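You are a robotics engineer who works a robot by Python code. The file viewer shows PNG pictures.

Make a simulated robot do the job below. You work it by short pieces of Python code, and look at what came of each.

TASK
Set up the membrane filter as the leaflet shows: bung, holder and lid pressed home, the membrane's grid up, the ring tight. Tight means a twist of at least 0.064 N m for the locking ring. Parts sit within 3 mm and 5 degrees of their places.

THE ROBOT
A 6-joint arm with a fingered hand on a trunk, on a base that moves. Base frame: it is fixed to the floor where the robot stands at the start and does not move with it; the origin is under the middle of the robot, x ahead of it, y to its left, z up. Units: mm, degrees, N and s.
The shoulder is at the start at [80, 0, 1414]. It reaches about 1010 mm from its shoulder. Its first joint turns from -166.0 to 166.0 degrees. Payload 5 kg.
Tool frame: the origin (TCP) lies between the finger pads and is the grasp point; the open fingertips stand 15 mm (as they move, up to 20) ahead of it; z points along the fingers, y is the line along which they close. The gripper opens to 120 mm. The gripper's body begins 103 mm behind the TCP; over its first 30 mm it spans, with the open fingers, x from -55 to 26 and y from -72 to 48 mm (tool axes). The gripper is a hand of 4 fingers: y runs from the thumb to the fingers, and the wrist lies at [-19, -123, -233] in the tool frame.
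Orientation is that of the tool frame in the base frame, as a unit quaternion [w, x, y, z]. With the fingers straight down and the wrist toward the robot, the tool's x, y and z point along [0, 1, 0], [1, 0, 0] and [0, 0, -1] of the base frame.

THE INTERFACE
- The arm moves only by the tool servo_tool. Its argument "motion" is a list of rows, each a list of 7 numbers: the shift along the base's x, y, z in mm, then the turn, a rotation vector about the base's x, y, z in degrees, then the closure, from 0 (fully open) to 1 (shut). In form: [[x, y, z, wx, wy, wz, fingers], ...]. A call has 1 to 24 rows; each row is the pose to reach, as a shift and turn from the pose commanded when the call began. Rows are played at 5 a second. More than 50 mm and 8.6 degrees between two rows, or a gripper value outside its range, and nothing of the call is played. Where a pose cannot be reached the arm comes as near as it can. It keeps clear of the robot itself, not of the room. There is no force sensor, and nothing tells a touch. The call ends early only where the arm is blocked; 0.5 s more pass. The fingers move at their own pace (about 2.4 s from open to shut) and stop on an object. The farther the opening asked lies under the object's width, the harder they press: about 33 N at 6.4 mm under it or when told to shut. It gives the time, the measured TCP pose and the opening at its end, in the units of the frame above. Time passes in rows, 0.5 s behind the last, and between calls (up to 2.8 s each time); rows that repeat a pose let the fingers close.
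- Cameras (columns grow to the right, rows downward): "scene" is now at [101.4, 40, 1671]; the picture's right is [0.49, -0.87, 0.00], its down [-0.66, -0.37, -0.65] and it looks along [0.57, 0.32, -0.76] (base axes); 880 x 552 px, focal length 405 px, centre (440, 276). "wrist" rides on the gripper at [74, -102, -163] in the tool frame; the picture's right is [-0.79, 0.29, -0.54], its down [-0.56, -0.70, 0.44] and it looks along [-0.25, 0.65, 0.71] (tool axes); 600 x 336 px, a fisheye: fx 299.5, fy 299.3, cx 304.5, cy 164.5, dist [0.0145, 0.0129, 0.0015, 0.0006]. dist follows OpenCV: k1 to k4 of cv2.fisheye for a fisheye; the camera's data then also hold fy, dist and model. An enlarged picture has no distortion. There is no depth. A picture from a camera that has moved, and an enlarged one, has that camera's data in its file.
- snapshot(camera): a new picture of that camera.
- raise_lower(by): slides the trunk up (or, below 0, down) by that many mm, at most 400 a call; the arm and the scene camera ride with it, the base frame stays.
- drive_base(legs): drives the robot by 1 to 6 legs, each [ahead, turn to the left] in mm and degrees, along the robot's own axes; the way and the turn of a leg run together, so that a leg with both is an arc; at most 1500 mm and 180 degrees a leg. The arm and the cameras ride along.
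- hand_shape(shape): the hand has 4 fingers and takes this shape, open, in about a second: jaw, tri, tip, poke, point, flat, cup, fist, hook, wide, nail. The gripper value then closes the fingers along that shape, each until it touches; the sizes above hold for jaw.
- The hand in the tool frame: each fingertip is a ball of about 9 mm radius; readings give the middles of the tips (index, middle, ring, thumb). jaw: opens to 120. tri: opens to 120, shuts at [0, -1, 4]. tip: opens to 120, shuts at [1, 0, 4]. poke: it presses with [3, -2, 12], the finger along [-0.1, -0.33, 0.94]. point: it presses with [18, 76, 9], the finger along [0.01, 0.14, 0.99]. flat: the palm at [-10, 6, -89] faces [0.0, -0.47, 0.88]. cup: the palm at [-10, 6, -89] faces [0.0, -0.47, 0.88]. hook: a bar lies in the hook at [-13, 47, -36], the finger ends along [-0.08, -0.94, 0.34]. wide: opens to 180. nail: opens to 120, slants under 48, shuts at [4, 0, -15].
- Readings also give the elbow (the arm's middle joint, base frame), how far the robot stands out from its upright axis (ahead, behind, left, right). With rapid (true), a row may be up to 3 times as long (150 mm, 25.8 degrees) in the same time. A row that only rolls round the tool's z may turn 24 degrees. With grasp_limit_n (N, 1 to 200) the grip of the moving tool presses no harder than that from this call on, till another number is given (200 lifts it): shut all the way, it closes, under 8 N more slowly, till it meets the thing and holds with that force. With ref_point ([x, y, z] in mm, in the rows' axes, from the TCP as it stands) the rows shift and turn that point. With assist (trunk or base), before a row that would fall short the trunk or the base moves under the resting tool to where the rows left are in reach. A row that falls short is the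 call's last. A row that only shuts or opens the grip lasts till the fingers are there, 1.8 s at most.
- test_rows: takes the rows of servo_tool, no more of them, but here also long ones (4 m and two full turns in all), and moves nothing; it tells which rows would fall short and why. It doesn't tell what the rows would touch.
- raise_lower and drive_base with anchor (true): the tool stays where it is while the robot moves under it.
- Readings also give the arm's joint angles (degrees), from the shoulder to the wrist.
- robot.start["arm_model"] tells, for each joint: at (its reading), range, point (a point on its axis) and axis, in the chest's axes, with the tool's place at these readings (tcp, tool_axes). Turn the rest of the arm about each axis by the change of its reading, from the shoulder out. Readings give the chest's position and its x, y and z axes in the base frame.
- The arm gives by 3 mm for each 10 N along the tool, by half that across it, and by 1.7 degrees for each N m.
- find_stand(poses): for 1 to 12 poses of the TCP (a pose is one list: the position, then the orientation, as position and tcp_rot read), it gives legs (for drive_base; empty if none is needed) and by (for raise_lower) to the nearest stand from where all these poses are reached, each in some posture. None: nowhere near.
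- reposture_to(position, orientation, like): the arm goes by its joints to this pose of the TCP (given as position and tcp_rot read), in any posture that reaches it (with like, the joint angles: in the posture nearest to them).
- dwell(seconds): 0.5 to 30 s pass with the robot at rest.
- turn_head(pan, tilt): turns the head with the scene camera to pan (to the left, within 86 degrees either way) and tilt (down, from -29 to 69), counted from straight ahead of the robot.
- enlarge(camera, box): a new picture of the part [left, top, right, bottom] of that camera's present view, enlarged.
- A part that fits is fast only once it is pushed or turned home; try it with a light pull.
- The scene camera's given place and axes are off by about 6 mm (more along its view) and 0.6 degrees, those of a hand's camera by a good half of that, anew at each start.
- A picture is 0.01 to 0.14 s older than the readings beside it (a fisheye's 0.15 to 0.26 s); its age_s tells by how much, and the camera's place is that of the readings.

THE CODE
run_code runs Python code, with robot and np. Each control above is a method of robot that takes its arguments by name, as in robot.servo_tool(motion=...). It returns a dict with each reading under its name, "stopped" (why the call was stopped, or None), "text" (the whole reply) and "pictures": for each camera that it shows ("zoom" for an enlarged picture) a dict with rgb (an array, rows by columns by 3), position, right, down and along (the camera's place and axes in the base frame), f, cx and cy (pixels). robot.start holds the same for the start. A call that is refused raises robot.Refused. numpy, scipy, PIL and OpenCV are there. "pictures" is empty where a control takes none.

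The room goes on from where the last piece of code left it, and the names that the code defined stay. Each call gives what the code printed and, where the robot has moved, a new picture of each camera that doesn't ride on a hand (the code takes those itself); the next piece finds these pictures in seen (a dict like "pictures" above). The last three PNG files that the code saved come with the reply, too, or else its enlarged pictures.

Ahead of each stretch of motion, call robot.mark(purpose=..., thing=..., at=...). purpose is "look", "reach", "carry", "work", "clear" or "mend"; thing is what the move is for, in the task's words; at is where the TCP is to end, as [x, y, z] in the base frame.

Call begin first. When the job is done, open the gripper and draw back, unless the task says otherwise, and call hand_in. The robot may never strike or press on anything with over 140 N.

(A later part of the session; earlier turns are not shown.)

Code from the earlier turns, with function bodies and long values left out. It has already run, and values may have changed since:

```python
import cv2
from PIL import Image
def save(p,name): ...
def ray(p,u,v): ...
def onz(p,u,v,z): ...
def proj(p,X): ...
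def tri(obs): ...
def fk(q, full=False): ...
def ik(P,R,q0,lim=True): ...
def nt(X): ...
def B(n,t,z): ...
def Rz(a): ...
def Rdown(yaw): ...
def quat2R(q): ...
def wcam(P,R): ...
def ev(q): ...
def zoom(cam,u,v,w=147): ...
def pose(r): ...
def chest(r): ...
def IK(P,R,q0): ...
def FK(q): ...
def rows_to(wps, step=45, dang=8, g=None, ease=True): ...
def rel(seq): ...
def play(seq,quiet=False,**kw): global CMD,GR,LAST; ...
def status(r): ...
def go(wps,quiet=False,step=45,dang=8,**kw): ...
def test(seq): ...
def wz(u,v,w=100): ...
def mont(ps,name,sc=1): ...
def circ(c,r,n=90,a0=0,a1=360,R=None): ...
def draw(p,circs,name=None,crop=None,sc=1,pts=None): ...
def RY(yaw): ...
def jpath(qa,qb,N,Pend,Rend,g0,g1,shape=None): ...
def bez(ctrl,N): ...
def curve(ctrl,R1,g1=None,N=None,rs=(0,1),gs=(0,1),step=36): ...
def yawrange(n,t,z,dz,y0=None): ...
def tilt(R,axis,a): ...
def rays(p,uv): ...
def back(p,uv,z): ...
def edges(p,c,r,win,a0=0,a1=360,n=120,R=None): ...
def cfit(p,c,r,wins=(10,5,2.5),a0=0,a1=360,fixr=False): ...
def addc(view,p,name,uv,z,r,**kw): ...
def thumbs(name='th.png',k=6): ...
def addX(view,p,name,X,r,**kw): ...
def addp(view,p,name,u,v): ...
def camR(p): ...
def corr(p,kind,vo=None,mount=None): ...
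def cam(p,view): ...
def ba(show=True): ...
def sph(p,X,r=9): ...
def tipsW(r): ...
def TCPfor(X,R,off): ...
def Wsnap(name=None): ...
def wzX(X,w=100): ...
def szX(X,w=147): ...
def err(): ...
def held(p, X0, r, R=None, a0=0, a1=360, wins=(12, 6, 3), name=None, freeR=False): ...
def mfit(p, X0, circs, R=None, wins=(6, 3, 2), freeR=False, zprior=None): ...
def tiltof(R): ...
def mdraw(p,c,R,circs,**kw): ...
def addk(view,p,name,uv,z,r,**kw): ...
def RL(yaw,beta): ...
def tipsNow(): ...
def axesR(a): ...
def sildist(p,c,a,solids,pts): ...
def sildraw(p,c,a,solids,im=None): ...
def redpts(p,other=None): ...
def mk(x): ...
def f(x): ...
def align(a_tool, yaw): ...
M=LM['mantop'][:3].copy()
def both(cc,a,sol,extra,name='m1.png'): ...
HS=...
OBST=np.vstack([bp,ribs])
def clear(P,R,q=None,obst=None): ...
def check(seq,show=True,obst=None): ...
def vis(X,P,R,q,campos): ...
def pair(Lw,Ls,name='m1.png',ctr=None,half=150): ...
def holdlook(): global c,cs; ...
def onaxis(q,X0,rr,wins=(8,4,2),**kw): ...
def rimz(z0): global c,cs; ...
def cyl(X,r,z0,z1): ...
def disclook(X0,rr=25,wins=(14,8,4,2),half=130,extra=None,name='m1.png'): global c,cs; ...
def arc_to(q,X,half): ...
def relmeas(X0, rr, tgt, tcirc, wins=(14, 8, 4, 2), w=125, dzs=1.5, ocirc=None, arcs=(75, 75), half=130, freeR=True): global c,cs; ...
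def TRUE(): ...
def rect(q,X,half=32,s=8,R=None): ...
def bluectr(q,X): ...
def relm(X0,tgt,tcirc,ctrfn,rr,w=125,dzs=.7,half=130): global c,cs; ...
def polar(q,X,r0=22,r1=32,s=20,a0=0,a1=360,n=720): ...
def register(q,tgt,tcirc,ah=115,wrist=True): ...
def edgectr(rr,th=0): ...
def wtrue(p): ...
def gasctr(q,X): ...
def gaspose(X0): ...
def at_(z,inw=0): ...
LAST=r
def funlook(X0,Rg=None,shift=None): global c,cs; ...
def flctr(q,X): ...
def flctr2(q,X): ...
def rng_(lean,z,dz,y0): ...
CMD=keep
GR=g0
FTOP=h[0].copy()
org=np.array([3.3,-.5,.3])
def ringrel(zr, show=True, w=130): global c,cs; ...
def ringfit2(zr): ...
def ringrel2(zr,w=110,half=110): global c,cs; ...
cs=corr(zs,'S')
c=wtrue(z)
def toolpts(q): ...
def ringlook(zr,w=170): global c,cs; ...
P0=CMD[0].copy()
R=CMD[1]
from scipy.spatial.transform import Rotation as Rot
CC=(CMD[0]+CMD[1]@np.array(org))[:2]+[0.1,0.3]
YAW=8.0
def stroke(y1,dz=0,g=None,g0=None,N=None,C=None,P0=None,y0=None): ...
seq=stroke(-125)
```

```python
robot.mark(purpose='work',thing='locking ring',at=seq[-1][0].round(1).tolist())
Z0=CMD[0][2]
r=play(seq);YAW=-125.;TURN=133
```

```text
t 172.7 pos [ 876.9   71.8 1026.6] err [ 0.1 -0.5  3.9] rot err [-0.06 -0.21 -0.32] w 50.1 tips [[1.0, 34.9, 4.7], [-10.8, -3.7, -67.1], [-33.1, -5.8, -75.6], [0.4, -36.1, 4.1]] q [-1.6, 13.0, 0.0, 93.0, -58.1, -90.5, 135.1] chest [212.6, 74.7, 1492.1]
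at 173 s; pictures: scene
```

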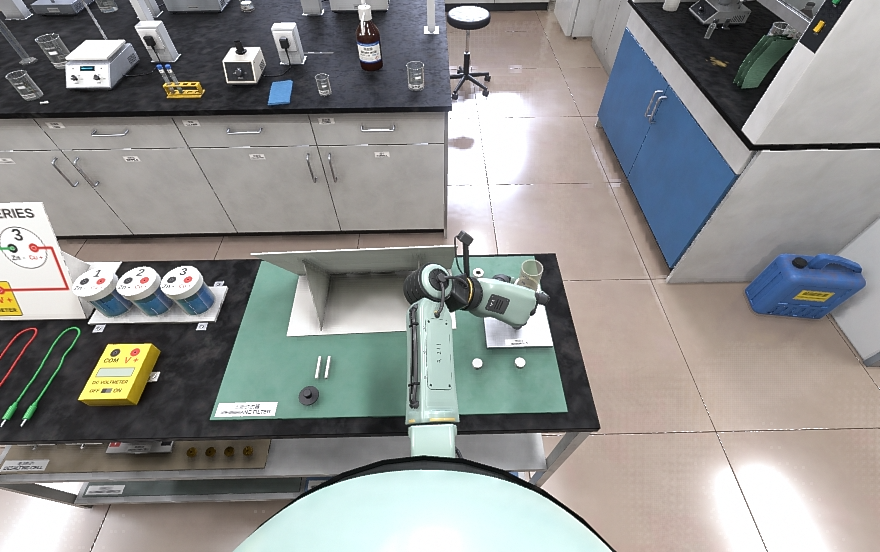

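```python
X=ringlook(1030)
```

```text
scene reg (array([0., 0., 0.]), (0, 0))
ring top on axis [   0.03    0.51 1030.62] tilt [0.63 0.07] (153, 157) funnel top [  -0.35    0.04 1095.6 ] (90, 117)
at 173 s; pictures: m1.png
```

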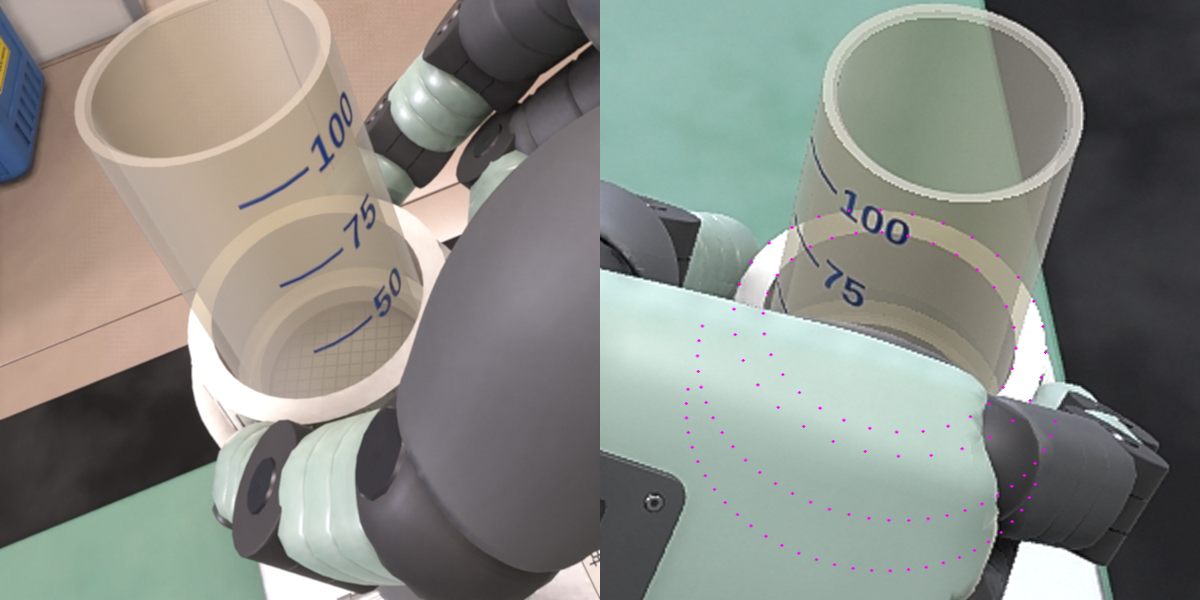

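```python
def wring(zr,w=170):
    global c
    X0=np.r_[M[:2],zr];z=wzX(X0+[0,0,25],w);c=corr(z,'W')
    G=[[i,j,0] for i in (-3,-1.5,0,1.5,3) for j in (-3,-1.5,0,1.5,3)]
    t=max([mfit(c,FTOP+d,[(0,22,0,360),(0,20.6,0,360)],wins=(4,3,2),zprior=FTOP[2]) for d in G[::2]],key=lambda h:h[2][0]);F=t[0]
    h=max([mfit(c,np.r_[F[:2],zr+k],[(0,22.7,0,360),(0,28,0,360)],wins=(4,3,2),zprior=zr+k) for k in (-4,-3,-2,-1,0,1,2,3,4)],key=lambda h:h[2][0])
    o,d=ray(c,*proj(c,h[0]));X=o+d*((F[:2]-o[:2])@d[:2])/(d[:2]@d[:2])
    hf=mfit(c,h[0],[(0,22.7,0,360),(0,28,0,360)],wins=(3,2),freeR=True);tf=mfit(c,F,[(0,22,0,360),(0,20.6,0,360)],wins=(3,2),freeR=True)
    print('funnel',(F-[*M[:2],0]).round(2),t[2],'ring on its axis',(X-[*F[:2],0]).round(2),h[2],'free',(hf[0]-tf[0]).round(2),tiltof(hf[1]),tiltof(tf[1]),'dir',d.round(2))
    draw(c,[circ(X,22.7,30),circ(X,28,30),circ(F,22,30)]) if False else None
    return X,F
X,F=wring(1030);KEEP1=c
print(HS)
```

```text
funnel [   1.93   -2.66 1095.62] (100, 149) ring on its axis [  -0.41   -0.16 1028.66] (100, 123) free [ -0.06  -1.1  -67.63] [-0.64  1.34] [0.32 0.49] dir [ 0.23 -0.59 -0.77]
[[  76. -106. -170.   26.]
 [  55. -102. -178.   14.]
 [  35.  -98. -185.   14.]
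 [ -19. -123. -233.   62.]
 [ -19.  -90. -190.   48.]
 [ -17.  -62. -155.   44.]
 [ -17.  -25. -120.   44.]
 [ -15.   20.  -90.   42.]
 [   5.   55.  -55.   20.]
 [ -35.   50.  -55.   20.]
 [   3.   60.  -25.   14.]
 [   0.  -50.  -75.   26.]
 [   0.  -52.  -35.   15.]
 [   0.  -42.    3.   11.]
 [   0.   42.    4.   10.]
 [ -12.   10.  -40.   14.]
 [ -35.   10.  -45.   14.]]
at 173 s; pictures: 560_zoom.png
```

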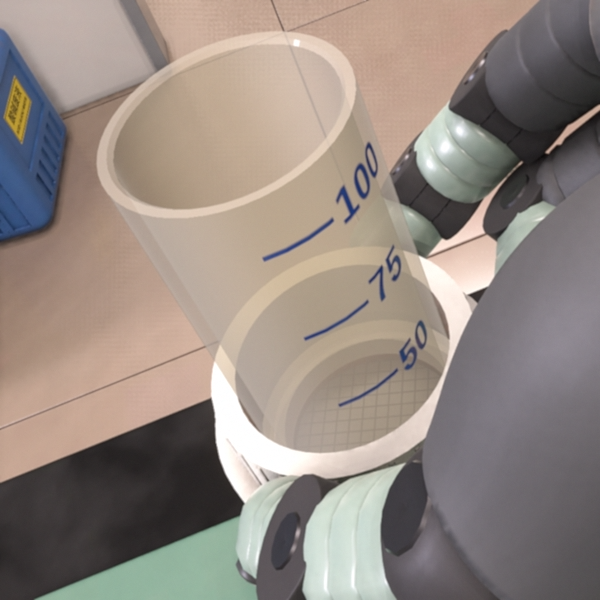

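```python
P1=CMD[0]+[0,0,2.9];R=CMD[1]
seq=[(P1,R,1.0),(P1,R,0.38)]+stroke(14,g=0.38,P0=P1)
ok,cl=check(seq,show=False,obst=OBST);test(seq);print(IK(seq[-1][0],seq[-1][1],LAST['joint angles']))
if ok and cl>40:
    robot.mark(purpose='reach',thing='locking ring',at=seq[-1][0].round(1).tolist())
    r=play(seq);YAW=14.
```

```text
ok True worst clearance 60
every row is in reach
fingertips at the last pose, as now bent (base frame): [[907.0, 91.0, 1025.0], [908.0, 18.0, 1062.0], [917.0, -1.0, 1051.0], [848.0, 54.0, 1024.0]]
(array([ 40.62667343,  42.04417822,   0.        ,  45.19028154,  58.33240942, -97.48848964, -34.58252592]), np.float64(3.0857343042250715e-13))
t 177.9 pos [ 880.1   70.5 1026.4] err [-0.9  0.7  0.8] rot err [ 0.18 -0.2  -0.02] w 75.0 tips [[0.8, 46.2, 5.1], [-11.4, -5.6, -55.7], [-32.7, -8.3, -65.8], [0.9, -46.6, 3.7]] q [40.7, 41.8, 0.0, 45.7, 58.5, -97.6, -34.5] chest [213.1, 74.3, 1492.0]
at 178 s; pictures: scene
```

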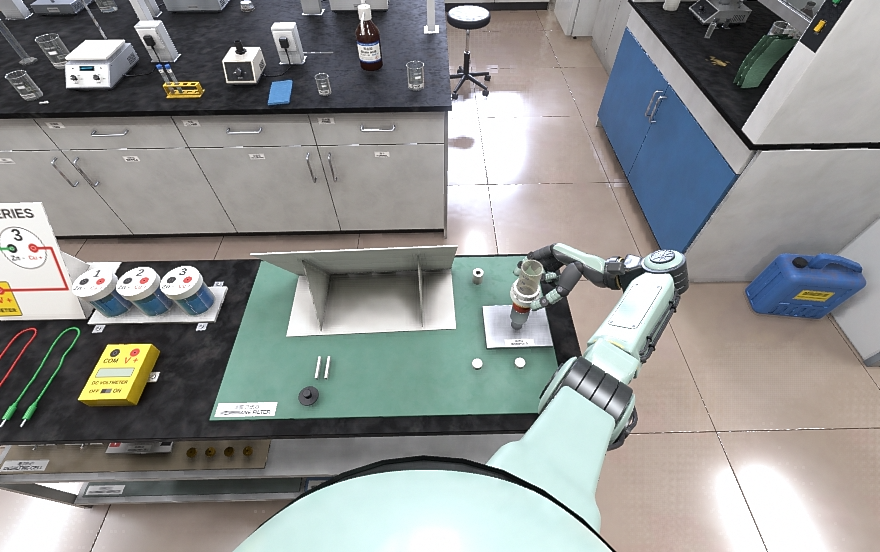

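```python
X=ringlook(1030);X2,F=wring(1030)
```

```text
scene reg (array([ 0.33,  0.06, -0.  ]), (90, 92))
ring top on axis [   0.02    0.34 1030.66] tilt [-0.02  0.41] (305, 309) funnel top [   0.82    0.15 1095.6 ] (185, 189)
funnel [   0.16    1.92 1095.62] (116, 137) ring on its axis [  -0.48    0.18 1029.19] (188, 195) free [ -0.8   -1.14 -64.08] [0.17 0.37] [-0.33  0.22] dir [ 0.22  0.59 -0.77]
at 178 s; pictures: m1.png
```

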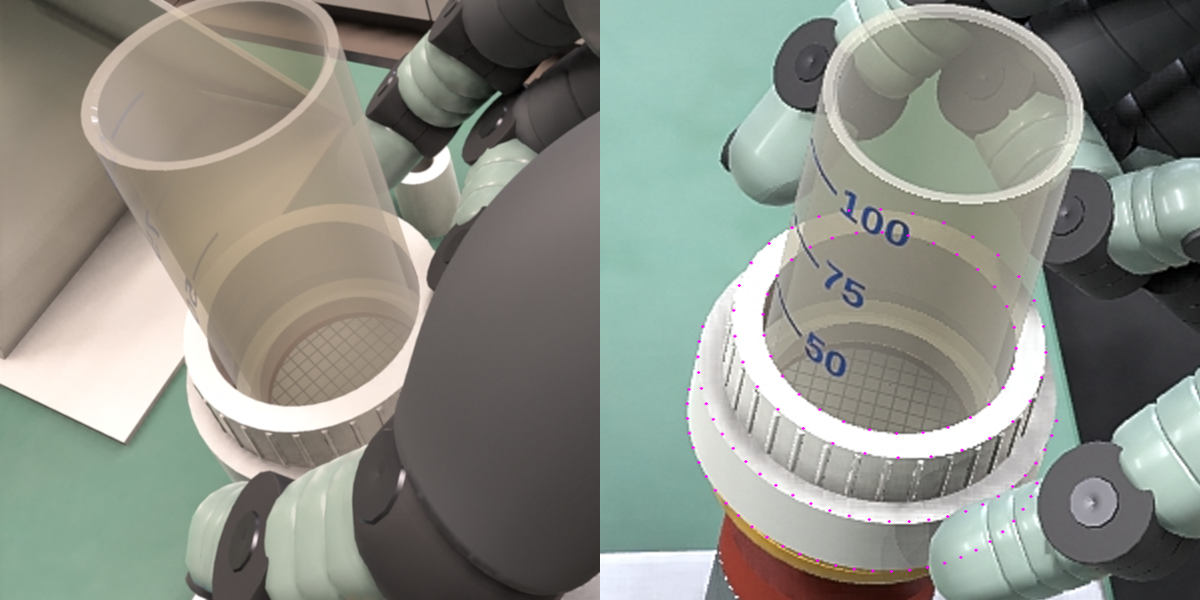

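```python
def turnseq(y1,press=2.2,follow=0.9):
    s=stroke(y1,g=1.0);N=len(s)
    s=[(P+[0,0,-press*min(1,(i+1)/2)-follow*(i+1)/N],R,g) for i,(P,R,g) in enumerate(s)]
    return [(CMD[0].copy(),CMD[1].copy(),1.0)]+s
seq=turnseq(-133)
ok,cl=check(seq,show=False,obst=OBST);test(seq);print(IK(seq[-1][0],seq[-1][1],LAST['joint angles']))
if ok and cl>40:
    robot.mark(purpose='work',thing='locking ring',at=seq[-1][0].round(1).tolist())
    r=play(seq,grasp_limit_n=6);YAW=-133.;TURN+=147
```

```text
ok True worst clearance 38
every row is in reach
fingertips at the last pose, as now bent (base frame): [[860.0, 29.0, 1021.0], [834.0, 99.0, 1052.0], [815.0, 111.0, 1041.0], [900.0, 114.0, 1021.0]]
(array([ -2.65343071,  17.2624203 ,   0.        ,  86.36973917, 120.17835715,  96.82243095, -38.63061643]), np.float64(3.311423444430743e-13))
at 178 s; pictures: scene
```

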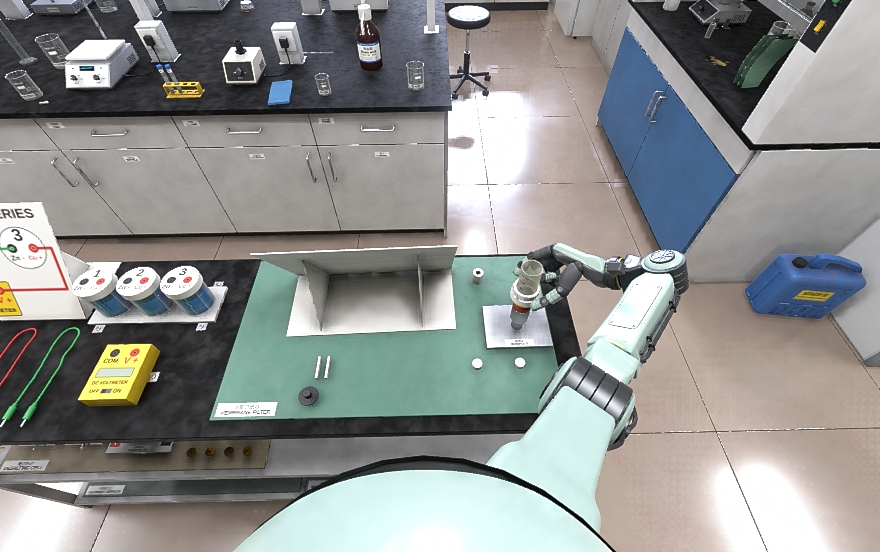

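```python
X=ringlook(1030);X2,F=wring(1029)
```

```text
scene reg (array([ 0.33,  0.04, -0.  ]), (91, 92))
ring top on axis [   0.02    0.32 1030.67] tilt [-0.02  0.43] (307, 312) funnel top [   0.82    0.14 1095.6 ] (184, 188)
funnel [   0.18    1.86 1095.62] (117, 138) ring on its axis [  -0.4     0.15 1029.15] (166, 176) free [ -0.84  -1.25 -64.03] [0.15 0.38] [-0.34  0.22] dir [ 0.22  0.59 -0.77]
at 178 s; pictures: m1.png
```

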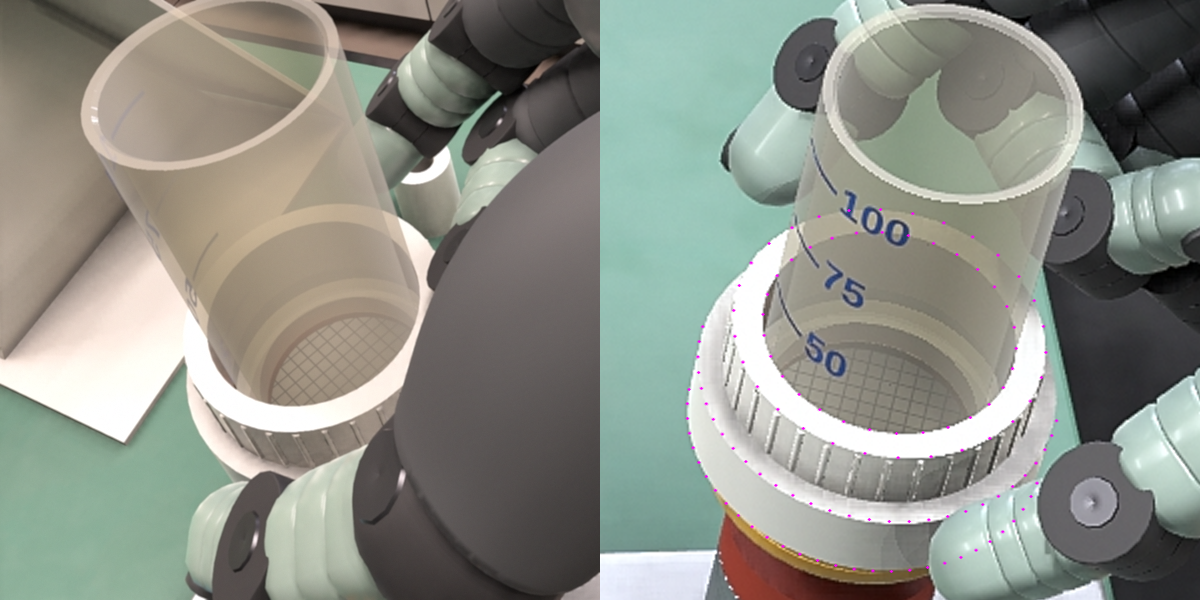

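```python
seq=turnseq(-128)
ok,cl=check(seq,show=False,obst=OBST)
if ok and cl>40:
    robot.mark(purpose='work',thing='locking ring',at=seq[-1][0].round(1).tolist())
    r=play(seq[:1],grasp_limit_n=6)
    if r['width']<56:
        r=play(seq[1:]);YAW=-128.;TURN+=142
```

```text
ok True worst clearance 54
t 179.4 pos [ 880.3   70.4 1026.5] err [-0.7  0.6  0.9] rot err [-0.03 -0.15 -0.24] w 52.0 tips [[0.1, 33.3, 5.1], [-11.2, -3.7, -57.8], [-32.4, -7.9, -68.5], [-0.2, -37.2, 3.3]] q [40.7, 41.7, 0.0, 46.1, 58.4, -97.5, -34.2] chest [212.8, 74.3, 1492.1]
t 183.3 pos [ 875.9   71.9 1026. ] err [-1.  -0.6  3.5] rot err [-0.36 -0.25 -0.27] w 51.5 tips [[0.4, 34.2, 4.4], [-10.8, -1.6, -69.8], [-32.8, -5.2, -78.0], [-0.3, -36.0, 2.8]] q [-2.2, 14.6, 0.0, 90.4, -59.3, -93.1, 137.6] chest [212.7, 74.6, 1492.1]
at 183 s; pictures: scene
```

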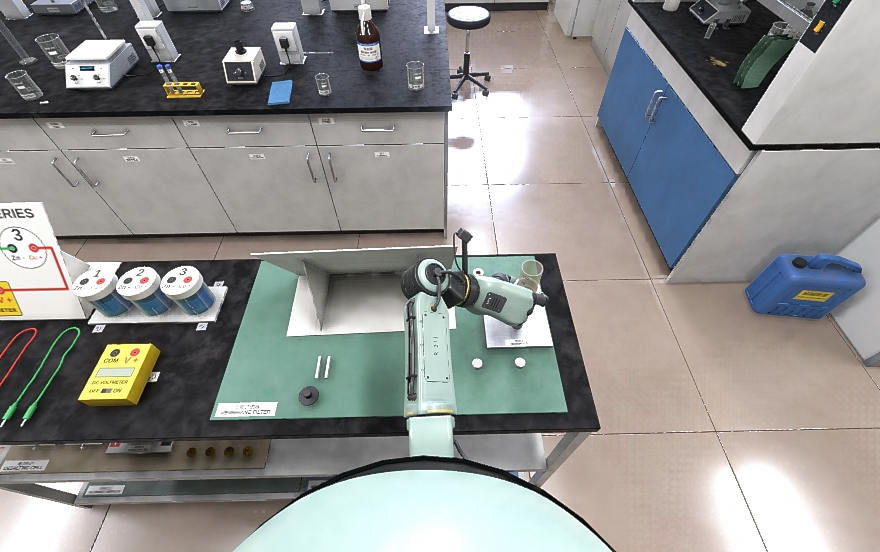

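```python
X=ringlook(1030);X2,F=wring(1029)
```

```text
scene reg (array([ 0.31,  0.22, -0.  ]), (8, 8))
ring top on axis [   0.03    0.49 1029.74] tilt [ 0.7  -0.04] (146, 148) funnel top [   0.77    0.3  1095.6 ] (177, 182)
funnel [  -0.1   -0.1 1095.6] (79, 115) ring on its axis [  -1.7    -0.54 1031.17] (84, 97) free [ -1.7   -0.83 -64.93] [0.3  0.58] [0.22 0.16] dir [ 0.19 -0.61 -0.77]
at 183 s; pictures: m1.png
```

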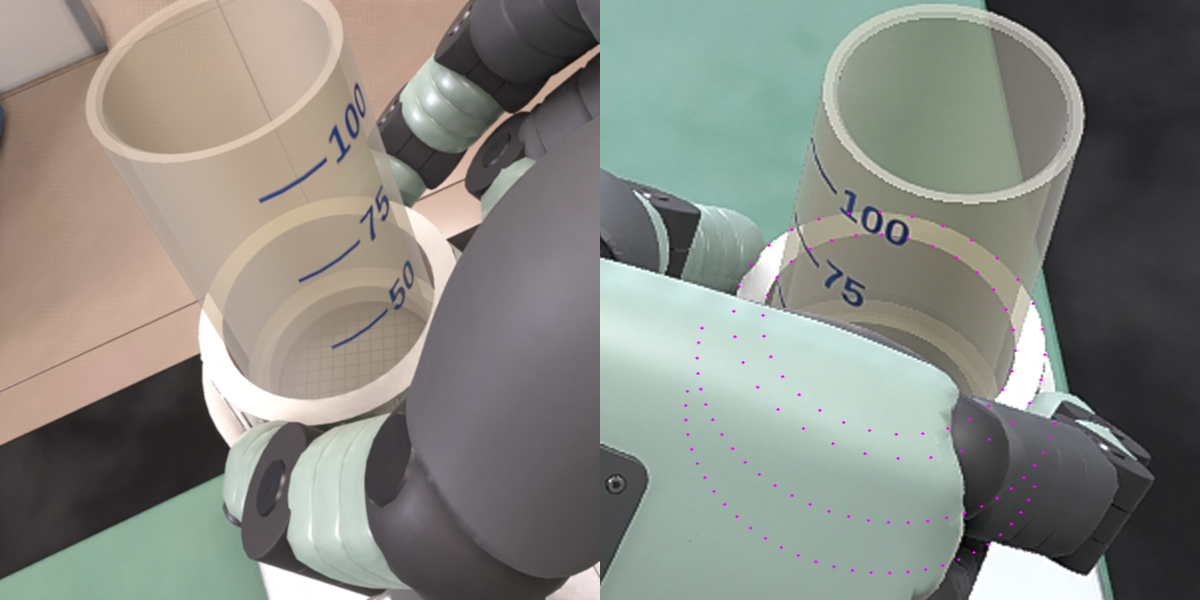

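```python
def back(up=2.2,y1=14):
    global YAW
    P1=CMD[0]+[0,0,up];R=CMD[1]
    seq=[(P1,R,1.0),(P1,R,0.38)]+stroke(y1,g=0.38,P0=P1)
    ok,cl=check(seq,show=False,obst=OBST)
    if ok and cl>40:
        robot.mark(purpose='reach',thing='locking ring',at=seq[-1][0].round(1).tolist())
        r=play(seq);YAW=float(y1);return r
def fwd(y1=-128,f=6,**kw):
    global YAW,TURN
    seq=turnseq(y1,**kw);ok,cl=check(seq,show=False,obst=OBST)
    if ok and cl>40:
        robot.mark(purpose='work',thing='locking ring',at=seq[-1][0].round(1).tolist())
        r=play(seq[:1],grasp_limit_n=f)
        if r['width']<56:
            r=play(seq[1:]);TURN+=YAW-y1;YAW=float(y1)
        return r
r=back()
```

```text
ok True worst clearance 55
t 188.4 pos [ 880.6   69.7 1024.9] err [-0.4 -0.1  0.2] rot err [0.05 0.11 0.24] w 72.8 tips [[-0.4, 45.8, 5.0], [-11.1, -4.8, -55.9], [-33.3, -7.5, -65.9], [0.4, -46.9, 3.3]] q [40.6, 42.0, 0.0, 45.1, 58.4, -97.6, -34.7] chest [213.3, 74.0, 1491.4]
at 188 s; pictures: scene
```

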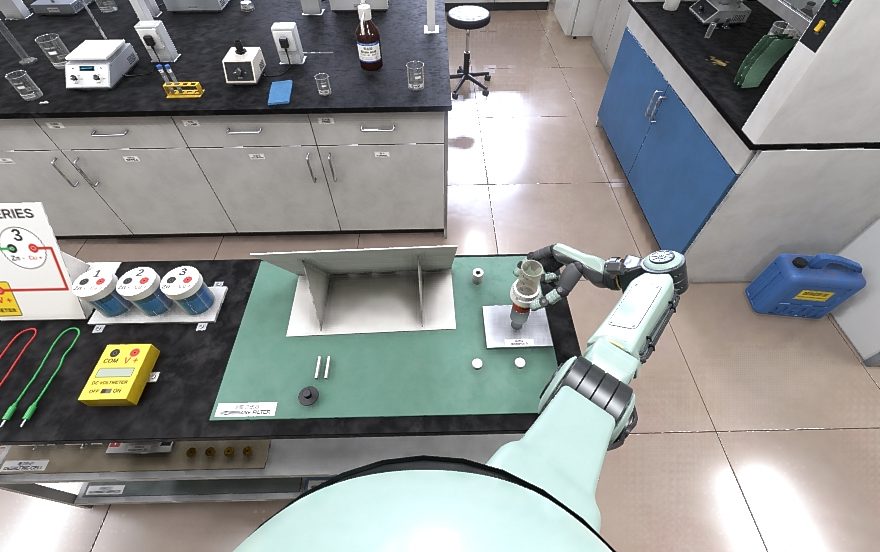

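```python
X=ringlook(1029.5);print(CMD[0],TURN)
```

```text
scene reg (array([ 0.07, -0.02, -0.  ]), (91, 91))
ring top on axis [   0.02    0.36 1029.45] tilt [-0.23  0.48] (298, 308) funnel top [   0.26    0.18 1095.6 ] (180, 182)
[ 880.97044835   69.77924107 1024.66573899] 275
at 188 s; pictures: m1.png
```

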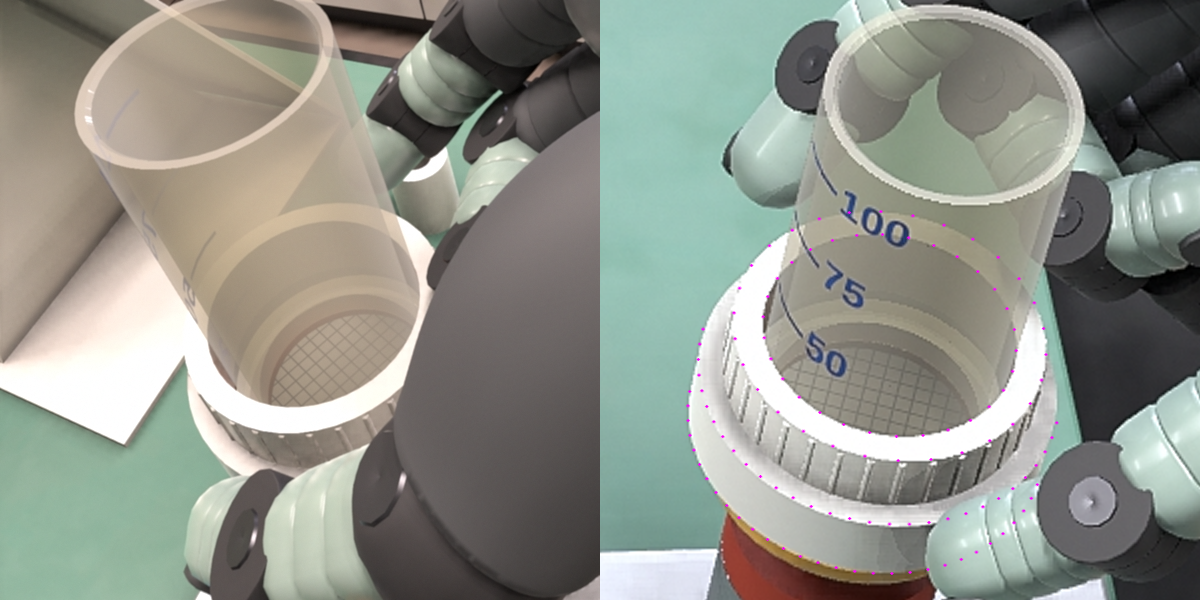

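```python
r=fwd(press=1.8,follow=1.2)
```

```text
ok True worst clearance 53
t 190.2 pos [ 880.5   69.6 1025.4] err [-0.5 -0.2  0.7] rot err [-0.07 -0.01 -0.17] w 52.2 tips [[1.3, 34.0, 5.1], [-11.5, -4.9, -62.7], [-32.8, -8.0, -70.7], [-0.6, -37.0, 3.4]] q [40.6, 41.8, 0.0, 45.6, 58.3, -97.5, -34.4] chest [213.1, 74.7, 1492.0]
t 194.1 pos [ 875.5   71.3 1023.7] err [-1.4 -1.2  2. ] rot err [-0.22 -0.38 -0.07] w 50.7 tips [[0.2, 33.1, 4.8], [-10.8, -1.3, -69.0], [-33.2, -5.5, -76.8], [1.3, -36.3, 2.9]] q [-2.1, 14.4, 0.0, 90.6, -59.2, -92.8, 137.7] chest [212.8, 75.0, 1492.0]
at 194 s; pictures: scene
```

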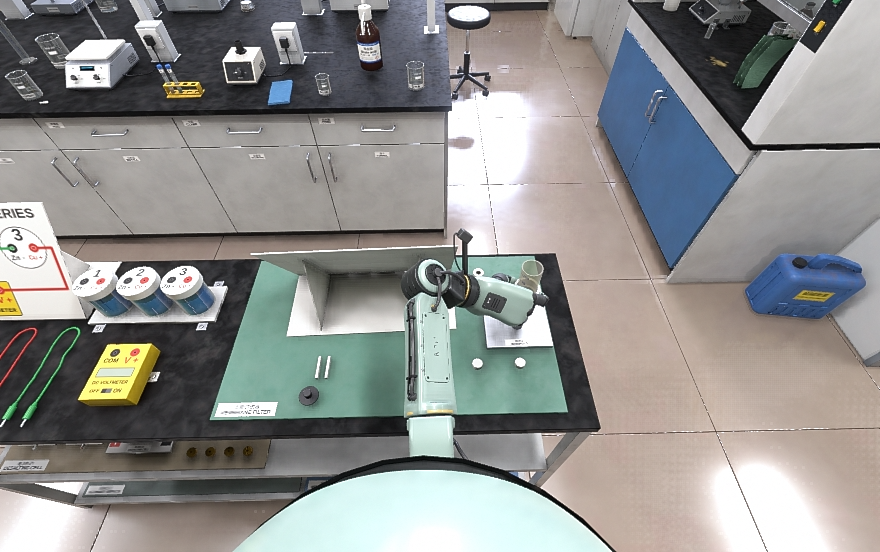

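```python
X=ringlook(1028.5);print(CMD[0],TURN)
```

```text
scene reg (array([-0.72,  0.28, -0.  ]), (6, 6))
ring top on axis [   0.01    0.17 1027.92] tilt [ 0.33 -0.4 ] (138, 143) funnel top [  -0.     -0.09 1095.6 ] (176, 179)
[ 876.8737945    72.47867632 1021.66573899] 417.0
at 194 s; pictures: m1.png
```

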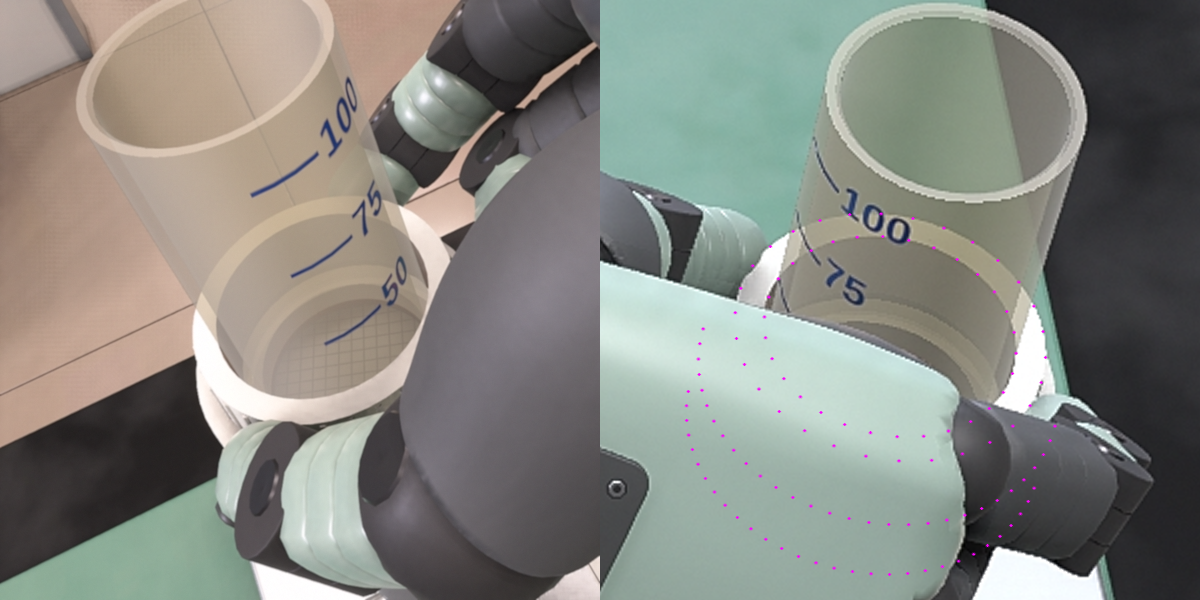

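```python
r=back(up=1.8)
```

```text
ok True worst clearance 54
t 199.3 pos [ 880.7   70.  1024.5] err [-0.3  0.2  1. ] rot err [ 0.21 -0.04 -0.14] w 75.0 tips [[0.3, 45.9, 5.5], [-10.6, -4.4, -56.5], [-32.9, -8.2, -65.2], [0.0, -47.0, 3.8]] q [40.7, 42.0, 0.0, 45.0, 58.7, -97.3, -34.8] chest [213.6, 74.6, 1491.9]
at 199 s; pictures: scene
```

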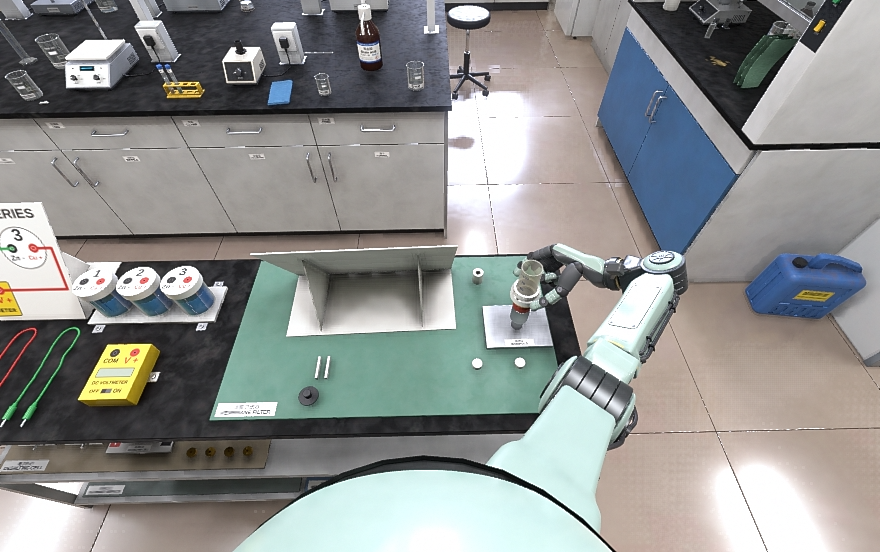

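```python
X=ringlook(1028);print(CMD[0],TURN)
```

```text
scene reg (array([ 0.21, -0.09, -0.  ]), (92, 92))
ring top on axis [   0.01    0.15 1028.87] tilt [-0.12  0.26] (306, 317) funnel top [   0.68   -0.32 1095.6 ] (178, 182)
[ 880.97044835   69.77924107 1023.46573899] 417.0
at 199 s; pictures: m1.png
```

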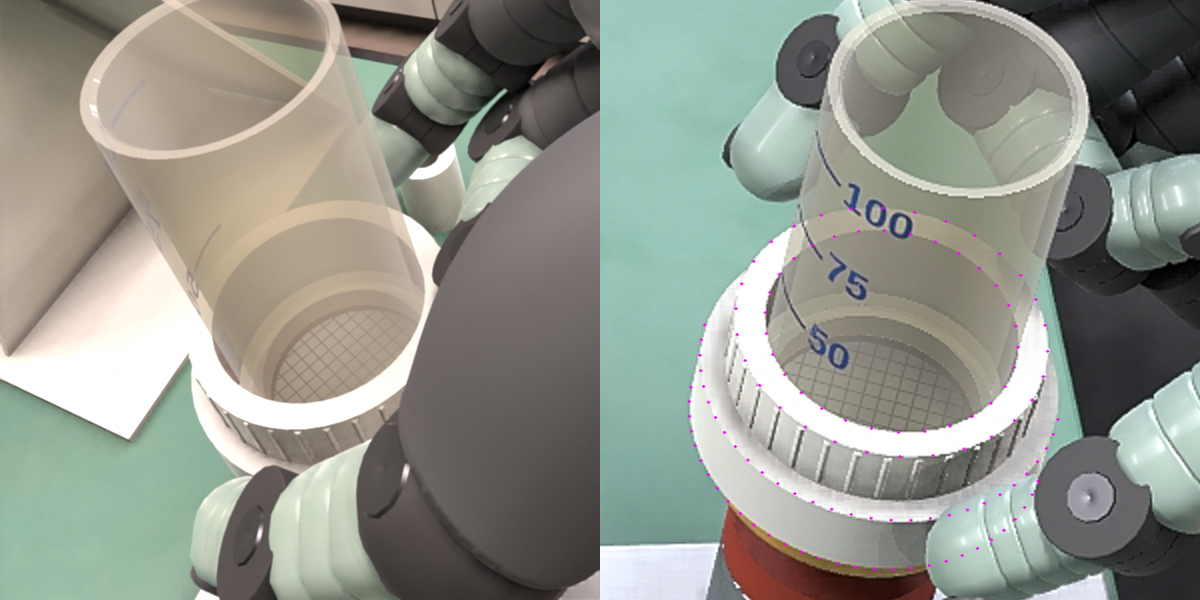

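```python
from scipy.ndimage import map_coordinates,gaussian_filter1d
def ridges(q,X,half=50,show=None,a0=None,r=28.2):
    a=np.degrees(np.arctan2(*(q['position']-X)[1::-1])) if a0 is None else a0
    A=np.radians(np.arange(a-half,a+half,.2));G=q['rgb'].astype(float).mean(2);rows=[]
    for dz in np.arange(-3,-10,-.25):
        P=X+np.c_[r*np.cos(A),r*np.sin(A),np.full(len(A),dz)];uv=proj(q,P);rows.append(map_coordinates(G,[uv[:,1]-.5,uv[:,0]-.5],order=1))
    s=np.mean(rows,0);s=s-gaussian_filter1d(s,30);s*=np.hanning(len(s))
    F={n:(s*np.exp(-1j*n*A)).sum() for n in range(24,49)};n=max(F,key=lambda n:abs(F[n]))
    return n,{k:(round(abs(F[k])),round(float(np.degrees(-np.angle(F[k]))/k%(360/k)),2)) for k in (n-1,n,n+1)},np.array(rows)
n,Fq,rows=ridges(cs,X);print(n,Fq);RS=[(TURN,cs,c,X)]
n,Fq,rows2=ridges(c,X,half=30);print(n,Fq)
Image.fromarray(cv2.resize(np.clip(rows,0,255).astype(np.uint8),None,fx=2,fy=5)).save('r.png')
```

```text
29 {28: (1295, 7.02), 29: (1402, 0.31), 30: (1401, 5.99)}
Traceback (most recent call last):
  File "code176", line 11, in <module>
    n,Fq,rows2=ridges(c,X,half=30);print(n,Fq)
               ~~~~~~^^^^^^^^^^^^^
  File "code176", line 9, in ridges
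    return n,{k:(round(abs(F[k])),round(float(np.degrees(-np.angle(F[k]))/k%(360/k)),2)) for k in (n-1,n,n+1)},np.array(rows)
                           ~^^^
KeyError: 23
at 199 s; pictures: none, as the robot has not moved
```

```python
def rphase(q,X,half=45,n=29.5,r=28.2):
    a=np.degrees(np.arctan2(*(q['position']-X)[1::-1]))%360;a0=178.
    A=np.radians(np.arange(a0-half-8,a0+half-8,.2));G=q['rgb'].astype(float).mean(2);rows=[]
    for dz in np.arange(-3,-10,-.25):
        P=X+np.c_[r*np.cos(A),r*np.sin(A),np.full(len(A),dz)];uv=proj(q,P);rows.append(map_coordinates(G,[uv[:,1]-.5,uv[:,0]-.5],order=1))
    s=np.mean(rows,0);s=s-gaussian_filter1d(s,30);s*=np.hanning(len(s))
    F=(s*np.exp(-1j*n*(A-np.radians(a0-8)))).sum()
    ns=np.arange(26,34,.1);nb=ns[np.argmax([abs((s*np.exp(-1j*k*A)).sum()) for k in ns])]
    return round(float(np.degrees(-np.angle(F))/n%(360/n)),2),round(abs(F)),round(nb,1)
print(rphase(cs,X))
r=fwd(y1=-124,press=1.2,follow=0.9)
```

```text
(4.04, 1439, np.float64(29.9))
ok True worst clearance 58
t 201.0 pos [ 881.1   69.7 1024.5] err [ 0.1 -0.1  1. ] rot err [ 0.23 -0.12 -0.35] w 51.7 tips [[0.4, 32.4, 5.3], [-10.4, -4.0, -62.5], [-32.8, -8.2, -71.2], [-0.3, -38.6, 3.1]] q [40.7, 41.9, 0.0, 45.2, 58.6, -97.1, -34.6] chest [213.0, 74.8, 1492.0]
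t 204.8 pos [ 876.3   70.9 1025. ] err [-0.5 -1.4  3.6] rot err [-0.46 -0.32 -0.22] w 49.1 tips [[0.4, 32.4, 5.3], [-10.9, -1.9, -69.0], [-34.1, -4.6, -78.2], [0.6, -36.6, 3.7]] q [-1.4, 12.2, 0.0, 93.5, -58.1, -89.3, 134.7] chest [213.1, 74.6, 1491.9]
at 205 s; pictures: scene
```

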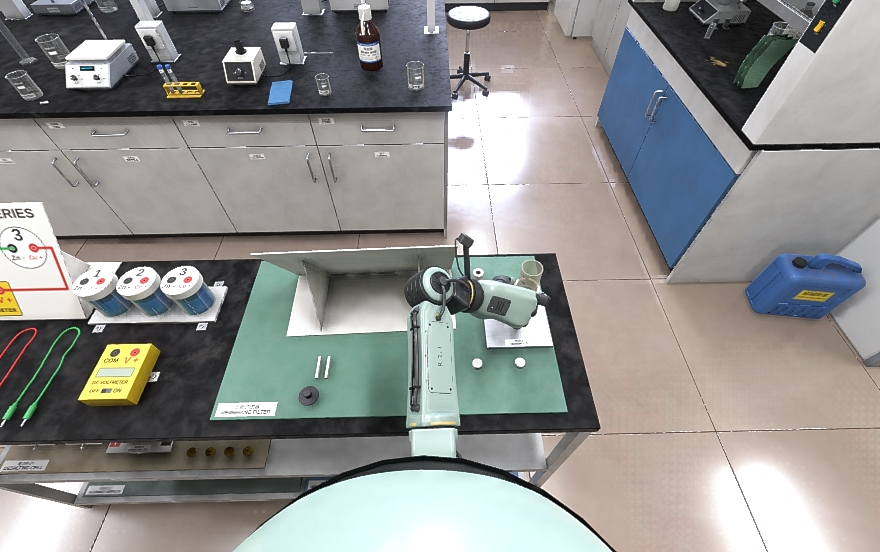

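```python
X=ringlook(1028.5);print(CMD[0],TURN)
```

```text
scene reg (array([0., 0., 0.]), (0, 0))
ring top on axis [   0.03    0.57 1028.31] tilt [ 0.96 -0.1 ] (143, 146) funnel top [   0.79    0.38 1095.6 ] (176, 180)
[ 876.83496361   72.3018035  1021.36573899] 555.0
at 205 s; pictures: m1.png
```

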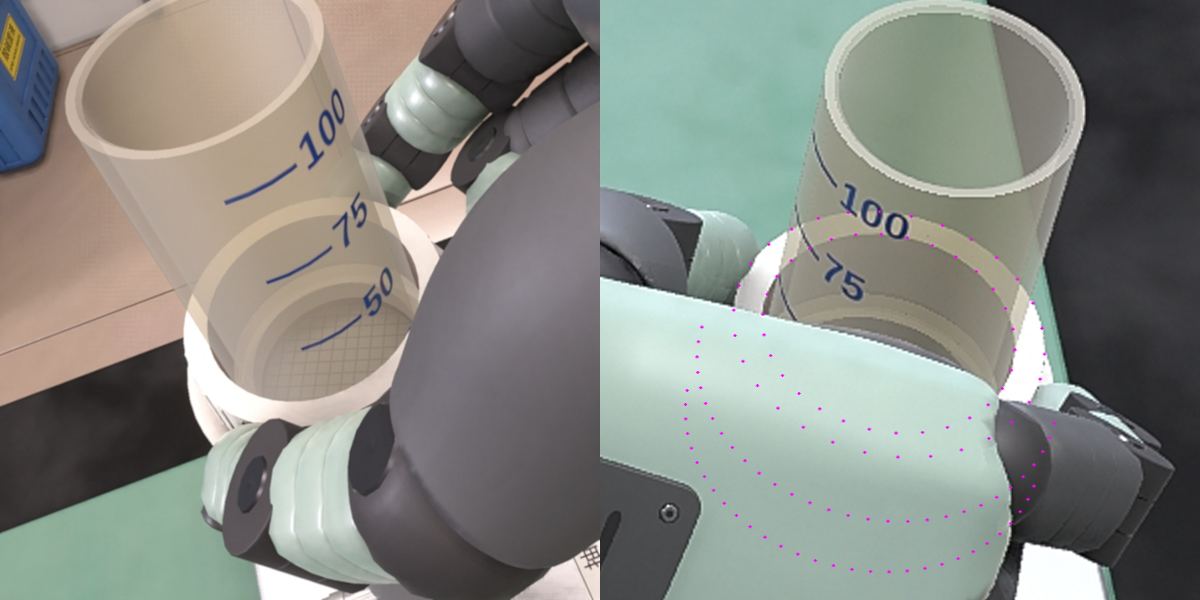

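```python
r=back(up=1.6)
```

```text
ok True worst clearance 59
t 210.1 pos [ 881.3   70.  1024.5] err [0.3 0.2 1.5] rot err [ 0.03  0.06 -0.06] w 77.5 tips [[0.4, 45.9, 4.6], [-10.8, -5.5, -56.0], [-32.6, -7.9, -66.7], [0.8, -47.5, 3.7]] q [40.6, 41.9, 0.0, 45.2, 58.4, -97.3, -34.6] chest [213.4, 73.8, 1492.1]
at 210 s; pictures: scene
```

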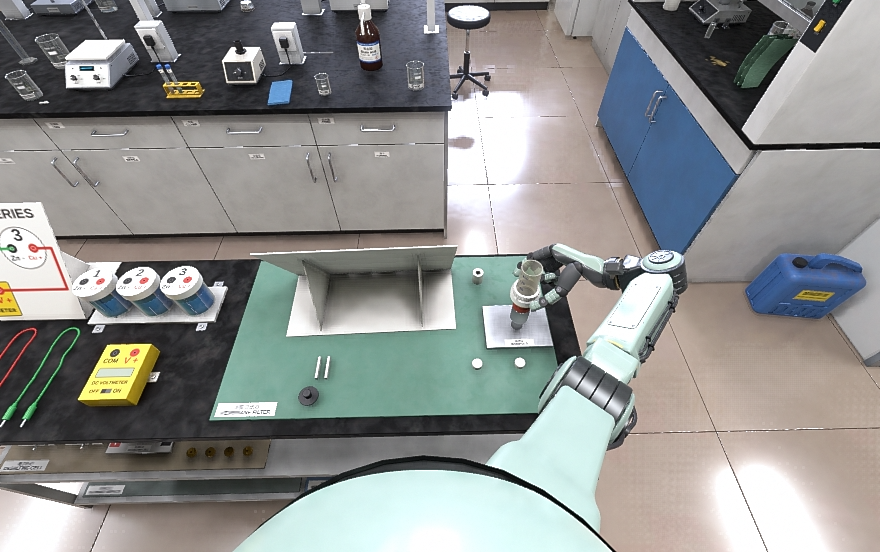

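```python
X=ringlook(1028);print(CMD[0],TURN,rphase(cs,X,n=30));RS.append((TURN,cs,c,X));print(rphase(RS[0][1],RS[0][3],n=30))
```

```text
scene reg (array([ 0.3, -0.2, -0. ]), (94, 94))
ring top on axis [   0.02    0.3  1028.09] tilt [-0.17  0.38] (311, 315) funnel top [   0.67    0.09 1095.6 ] (181, 181)
[ 880.97044835   69.77924107 1022.96573899] 555.0 (11.74, 1004, np.float64(30.4))
(3.91, 1448, np.float64(29.9))
at 210 s; pictures: m1.png
```

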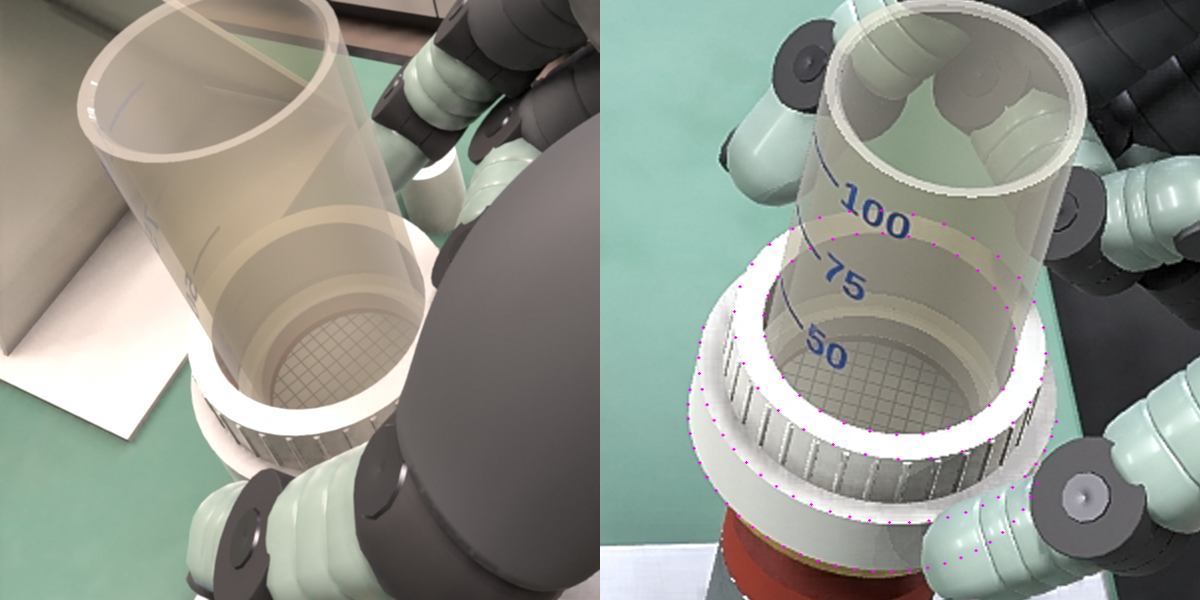

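```python
import io,contextlib
def quietlook(z):
    b=io.StringIO()
    with contextlib.redirect_stdout(b): X=ringlook(z)
    ph=rphase(cs,X,n=30);RS.append((TURN,cs,c,X));print('TURN',TURN,b.getvalue().splitlines()[-1],'phase',ph);return X
ZR=X[2]
def cycle(y1=-124):
    global ZR
    r=fwd(y1=y1,press=1.2,follow=0.78)
    if r is None or r['stopped'] or YAW!=y1: return False
    r=back(up=1.2)
    if r is None or r['stopped']: return False
    X=quietlook(ZR-.8);d=ZR-X[2];ZR=X[2];return 0.3<d<1.4
for k in range(2):
    if not cycle(): print('halt');break
print(CMD[0])
```

```text
ok True worst clearance 57
t 212.0 pos [ 881.4   69.5 1024.5] err [ 0.4 -0.3  1.5] rot err [-0.04 -0.08 -0.38] w 50.1 tips [[-0.1, 33.3, 4.8], [-10.9, -4.7, -61.3], [-32.8, -8.1, -71.0], [0.1, -36.5, 3.4]] q [40.6, 41.7, 0.0, 45.6, 58.3, -97.2, -34.4] chest [213.1, 73.8, 1492.2]
t 215.8 pos [ 875.9   71.7 1024.1] err [-0.9 -0.6  3.1] rot err [-0.51 -0.31 -0.11] w 48.9 tips [[-0.1, 33.3, 4.8], [-10.9, -1.3, -68.6], [-32.5, -4.9, -76.8], [-0.2, -37.1, 2.4]] q [-1.4, 12.3, 0.0, 93.4, -58.0, -89.2, 134.6] chest [213.2, 74.6, 1492.7]
ok True worst clearance 58
t 221.1 pos [ 881.2   70.2 1023.7] err [0.2 0.4 1.5] rot err [-0.06  0.11 -0.02] w 75.1 tips [[0.5, 45.6, 5.0], [-11.4, -4.9, -56.3], [-33.2, -8.5, -65.4], [-0.5, -48.1, 2.7]] q [40.6, 42.0, 0.0, 44.8, 58.3, -97.2, -34.9] chest [213.4, 74.0, 1493.1]
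TURN 693.0 ring top on axis [   0.01    0.24 1027.37] tilt [-0.07  0.35] (311, 314) funnel top [   0.72   -0.11 1095.6 ] (180, 181) phase (8.88, 1236, np.float64(29.5))
ok True worst clearance 57
t 222.8 pos [ 881.3   69.9 1024.1] err [0.3 0.1 1.9] rot err [-0.16  0.04 -0.13] w 51.9 tips [[0.2, 33.0, 4.1], [-10.6, -4.3, -62.0], [-32.7, -8.7, -70.0], [-0.1, -38.1, 3.0]] q [40.6, 41.9, 0.0, 45.1, 58.2, -97.1, -34.7] chest [212.9, 73.8, 1491.4]
t 226.6 pos [ 875.9   71.3 1023.5] err [-0.9 -1.   3.3] rot err [-0.17 -0.2   0.04] w 51.1 tips [[0.8, 32.8, 4.6], [-10.8, -2.8, -69.0], [-33.6, -5.6, -78.3], [-0.1, -36.0, 3.3]] q [-1.4, 12.2, 0.0, 93.4, -57.8, -89.2, 134.7] chest [213.2, 74.1, 1491.4]
ok True worst clearance 58
t 231.9 pos [ 881.    69.3 1022.3] err [ 0.  -0.5  0.9] rot err [ 0.05 -0.02 -0.27] w 74.5 tips [[0.3, 46.3, 4.8], [-11.1, -4.1, -55.7], [-32.8, -8.7, -65.6], [0.2, -47.0, 2.6]] q [40.7, 42.1, 0.0, 44.5, 58.4, -97.1, -35.0] chest [213.4, 73.6, 1491.3]
TURN 831.0 ring top on axis [   0.02    0.27 1026.44] tilt [-0.3   0.49] (316, 318) funnel top [   0.44    0.07 1095.6 ] (178, 178) phase (5.87, 1206, np.float64(30.0))
[ 880.97044835   69.77924107 1021.40573899]
at 232 s; pictures: scene, m1.png
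```

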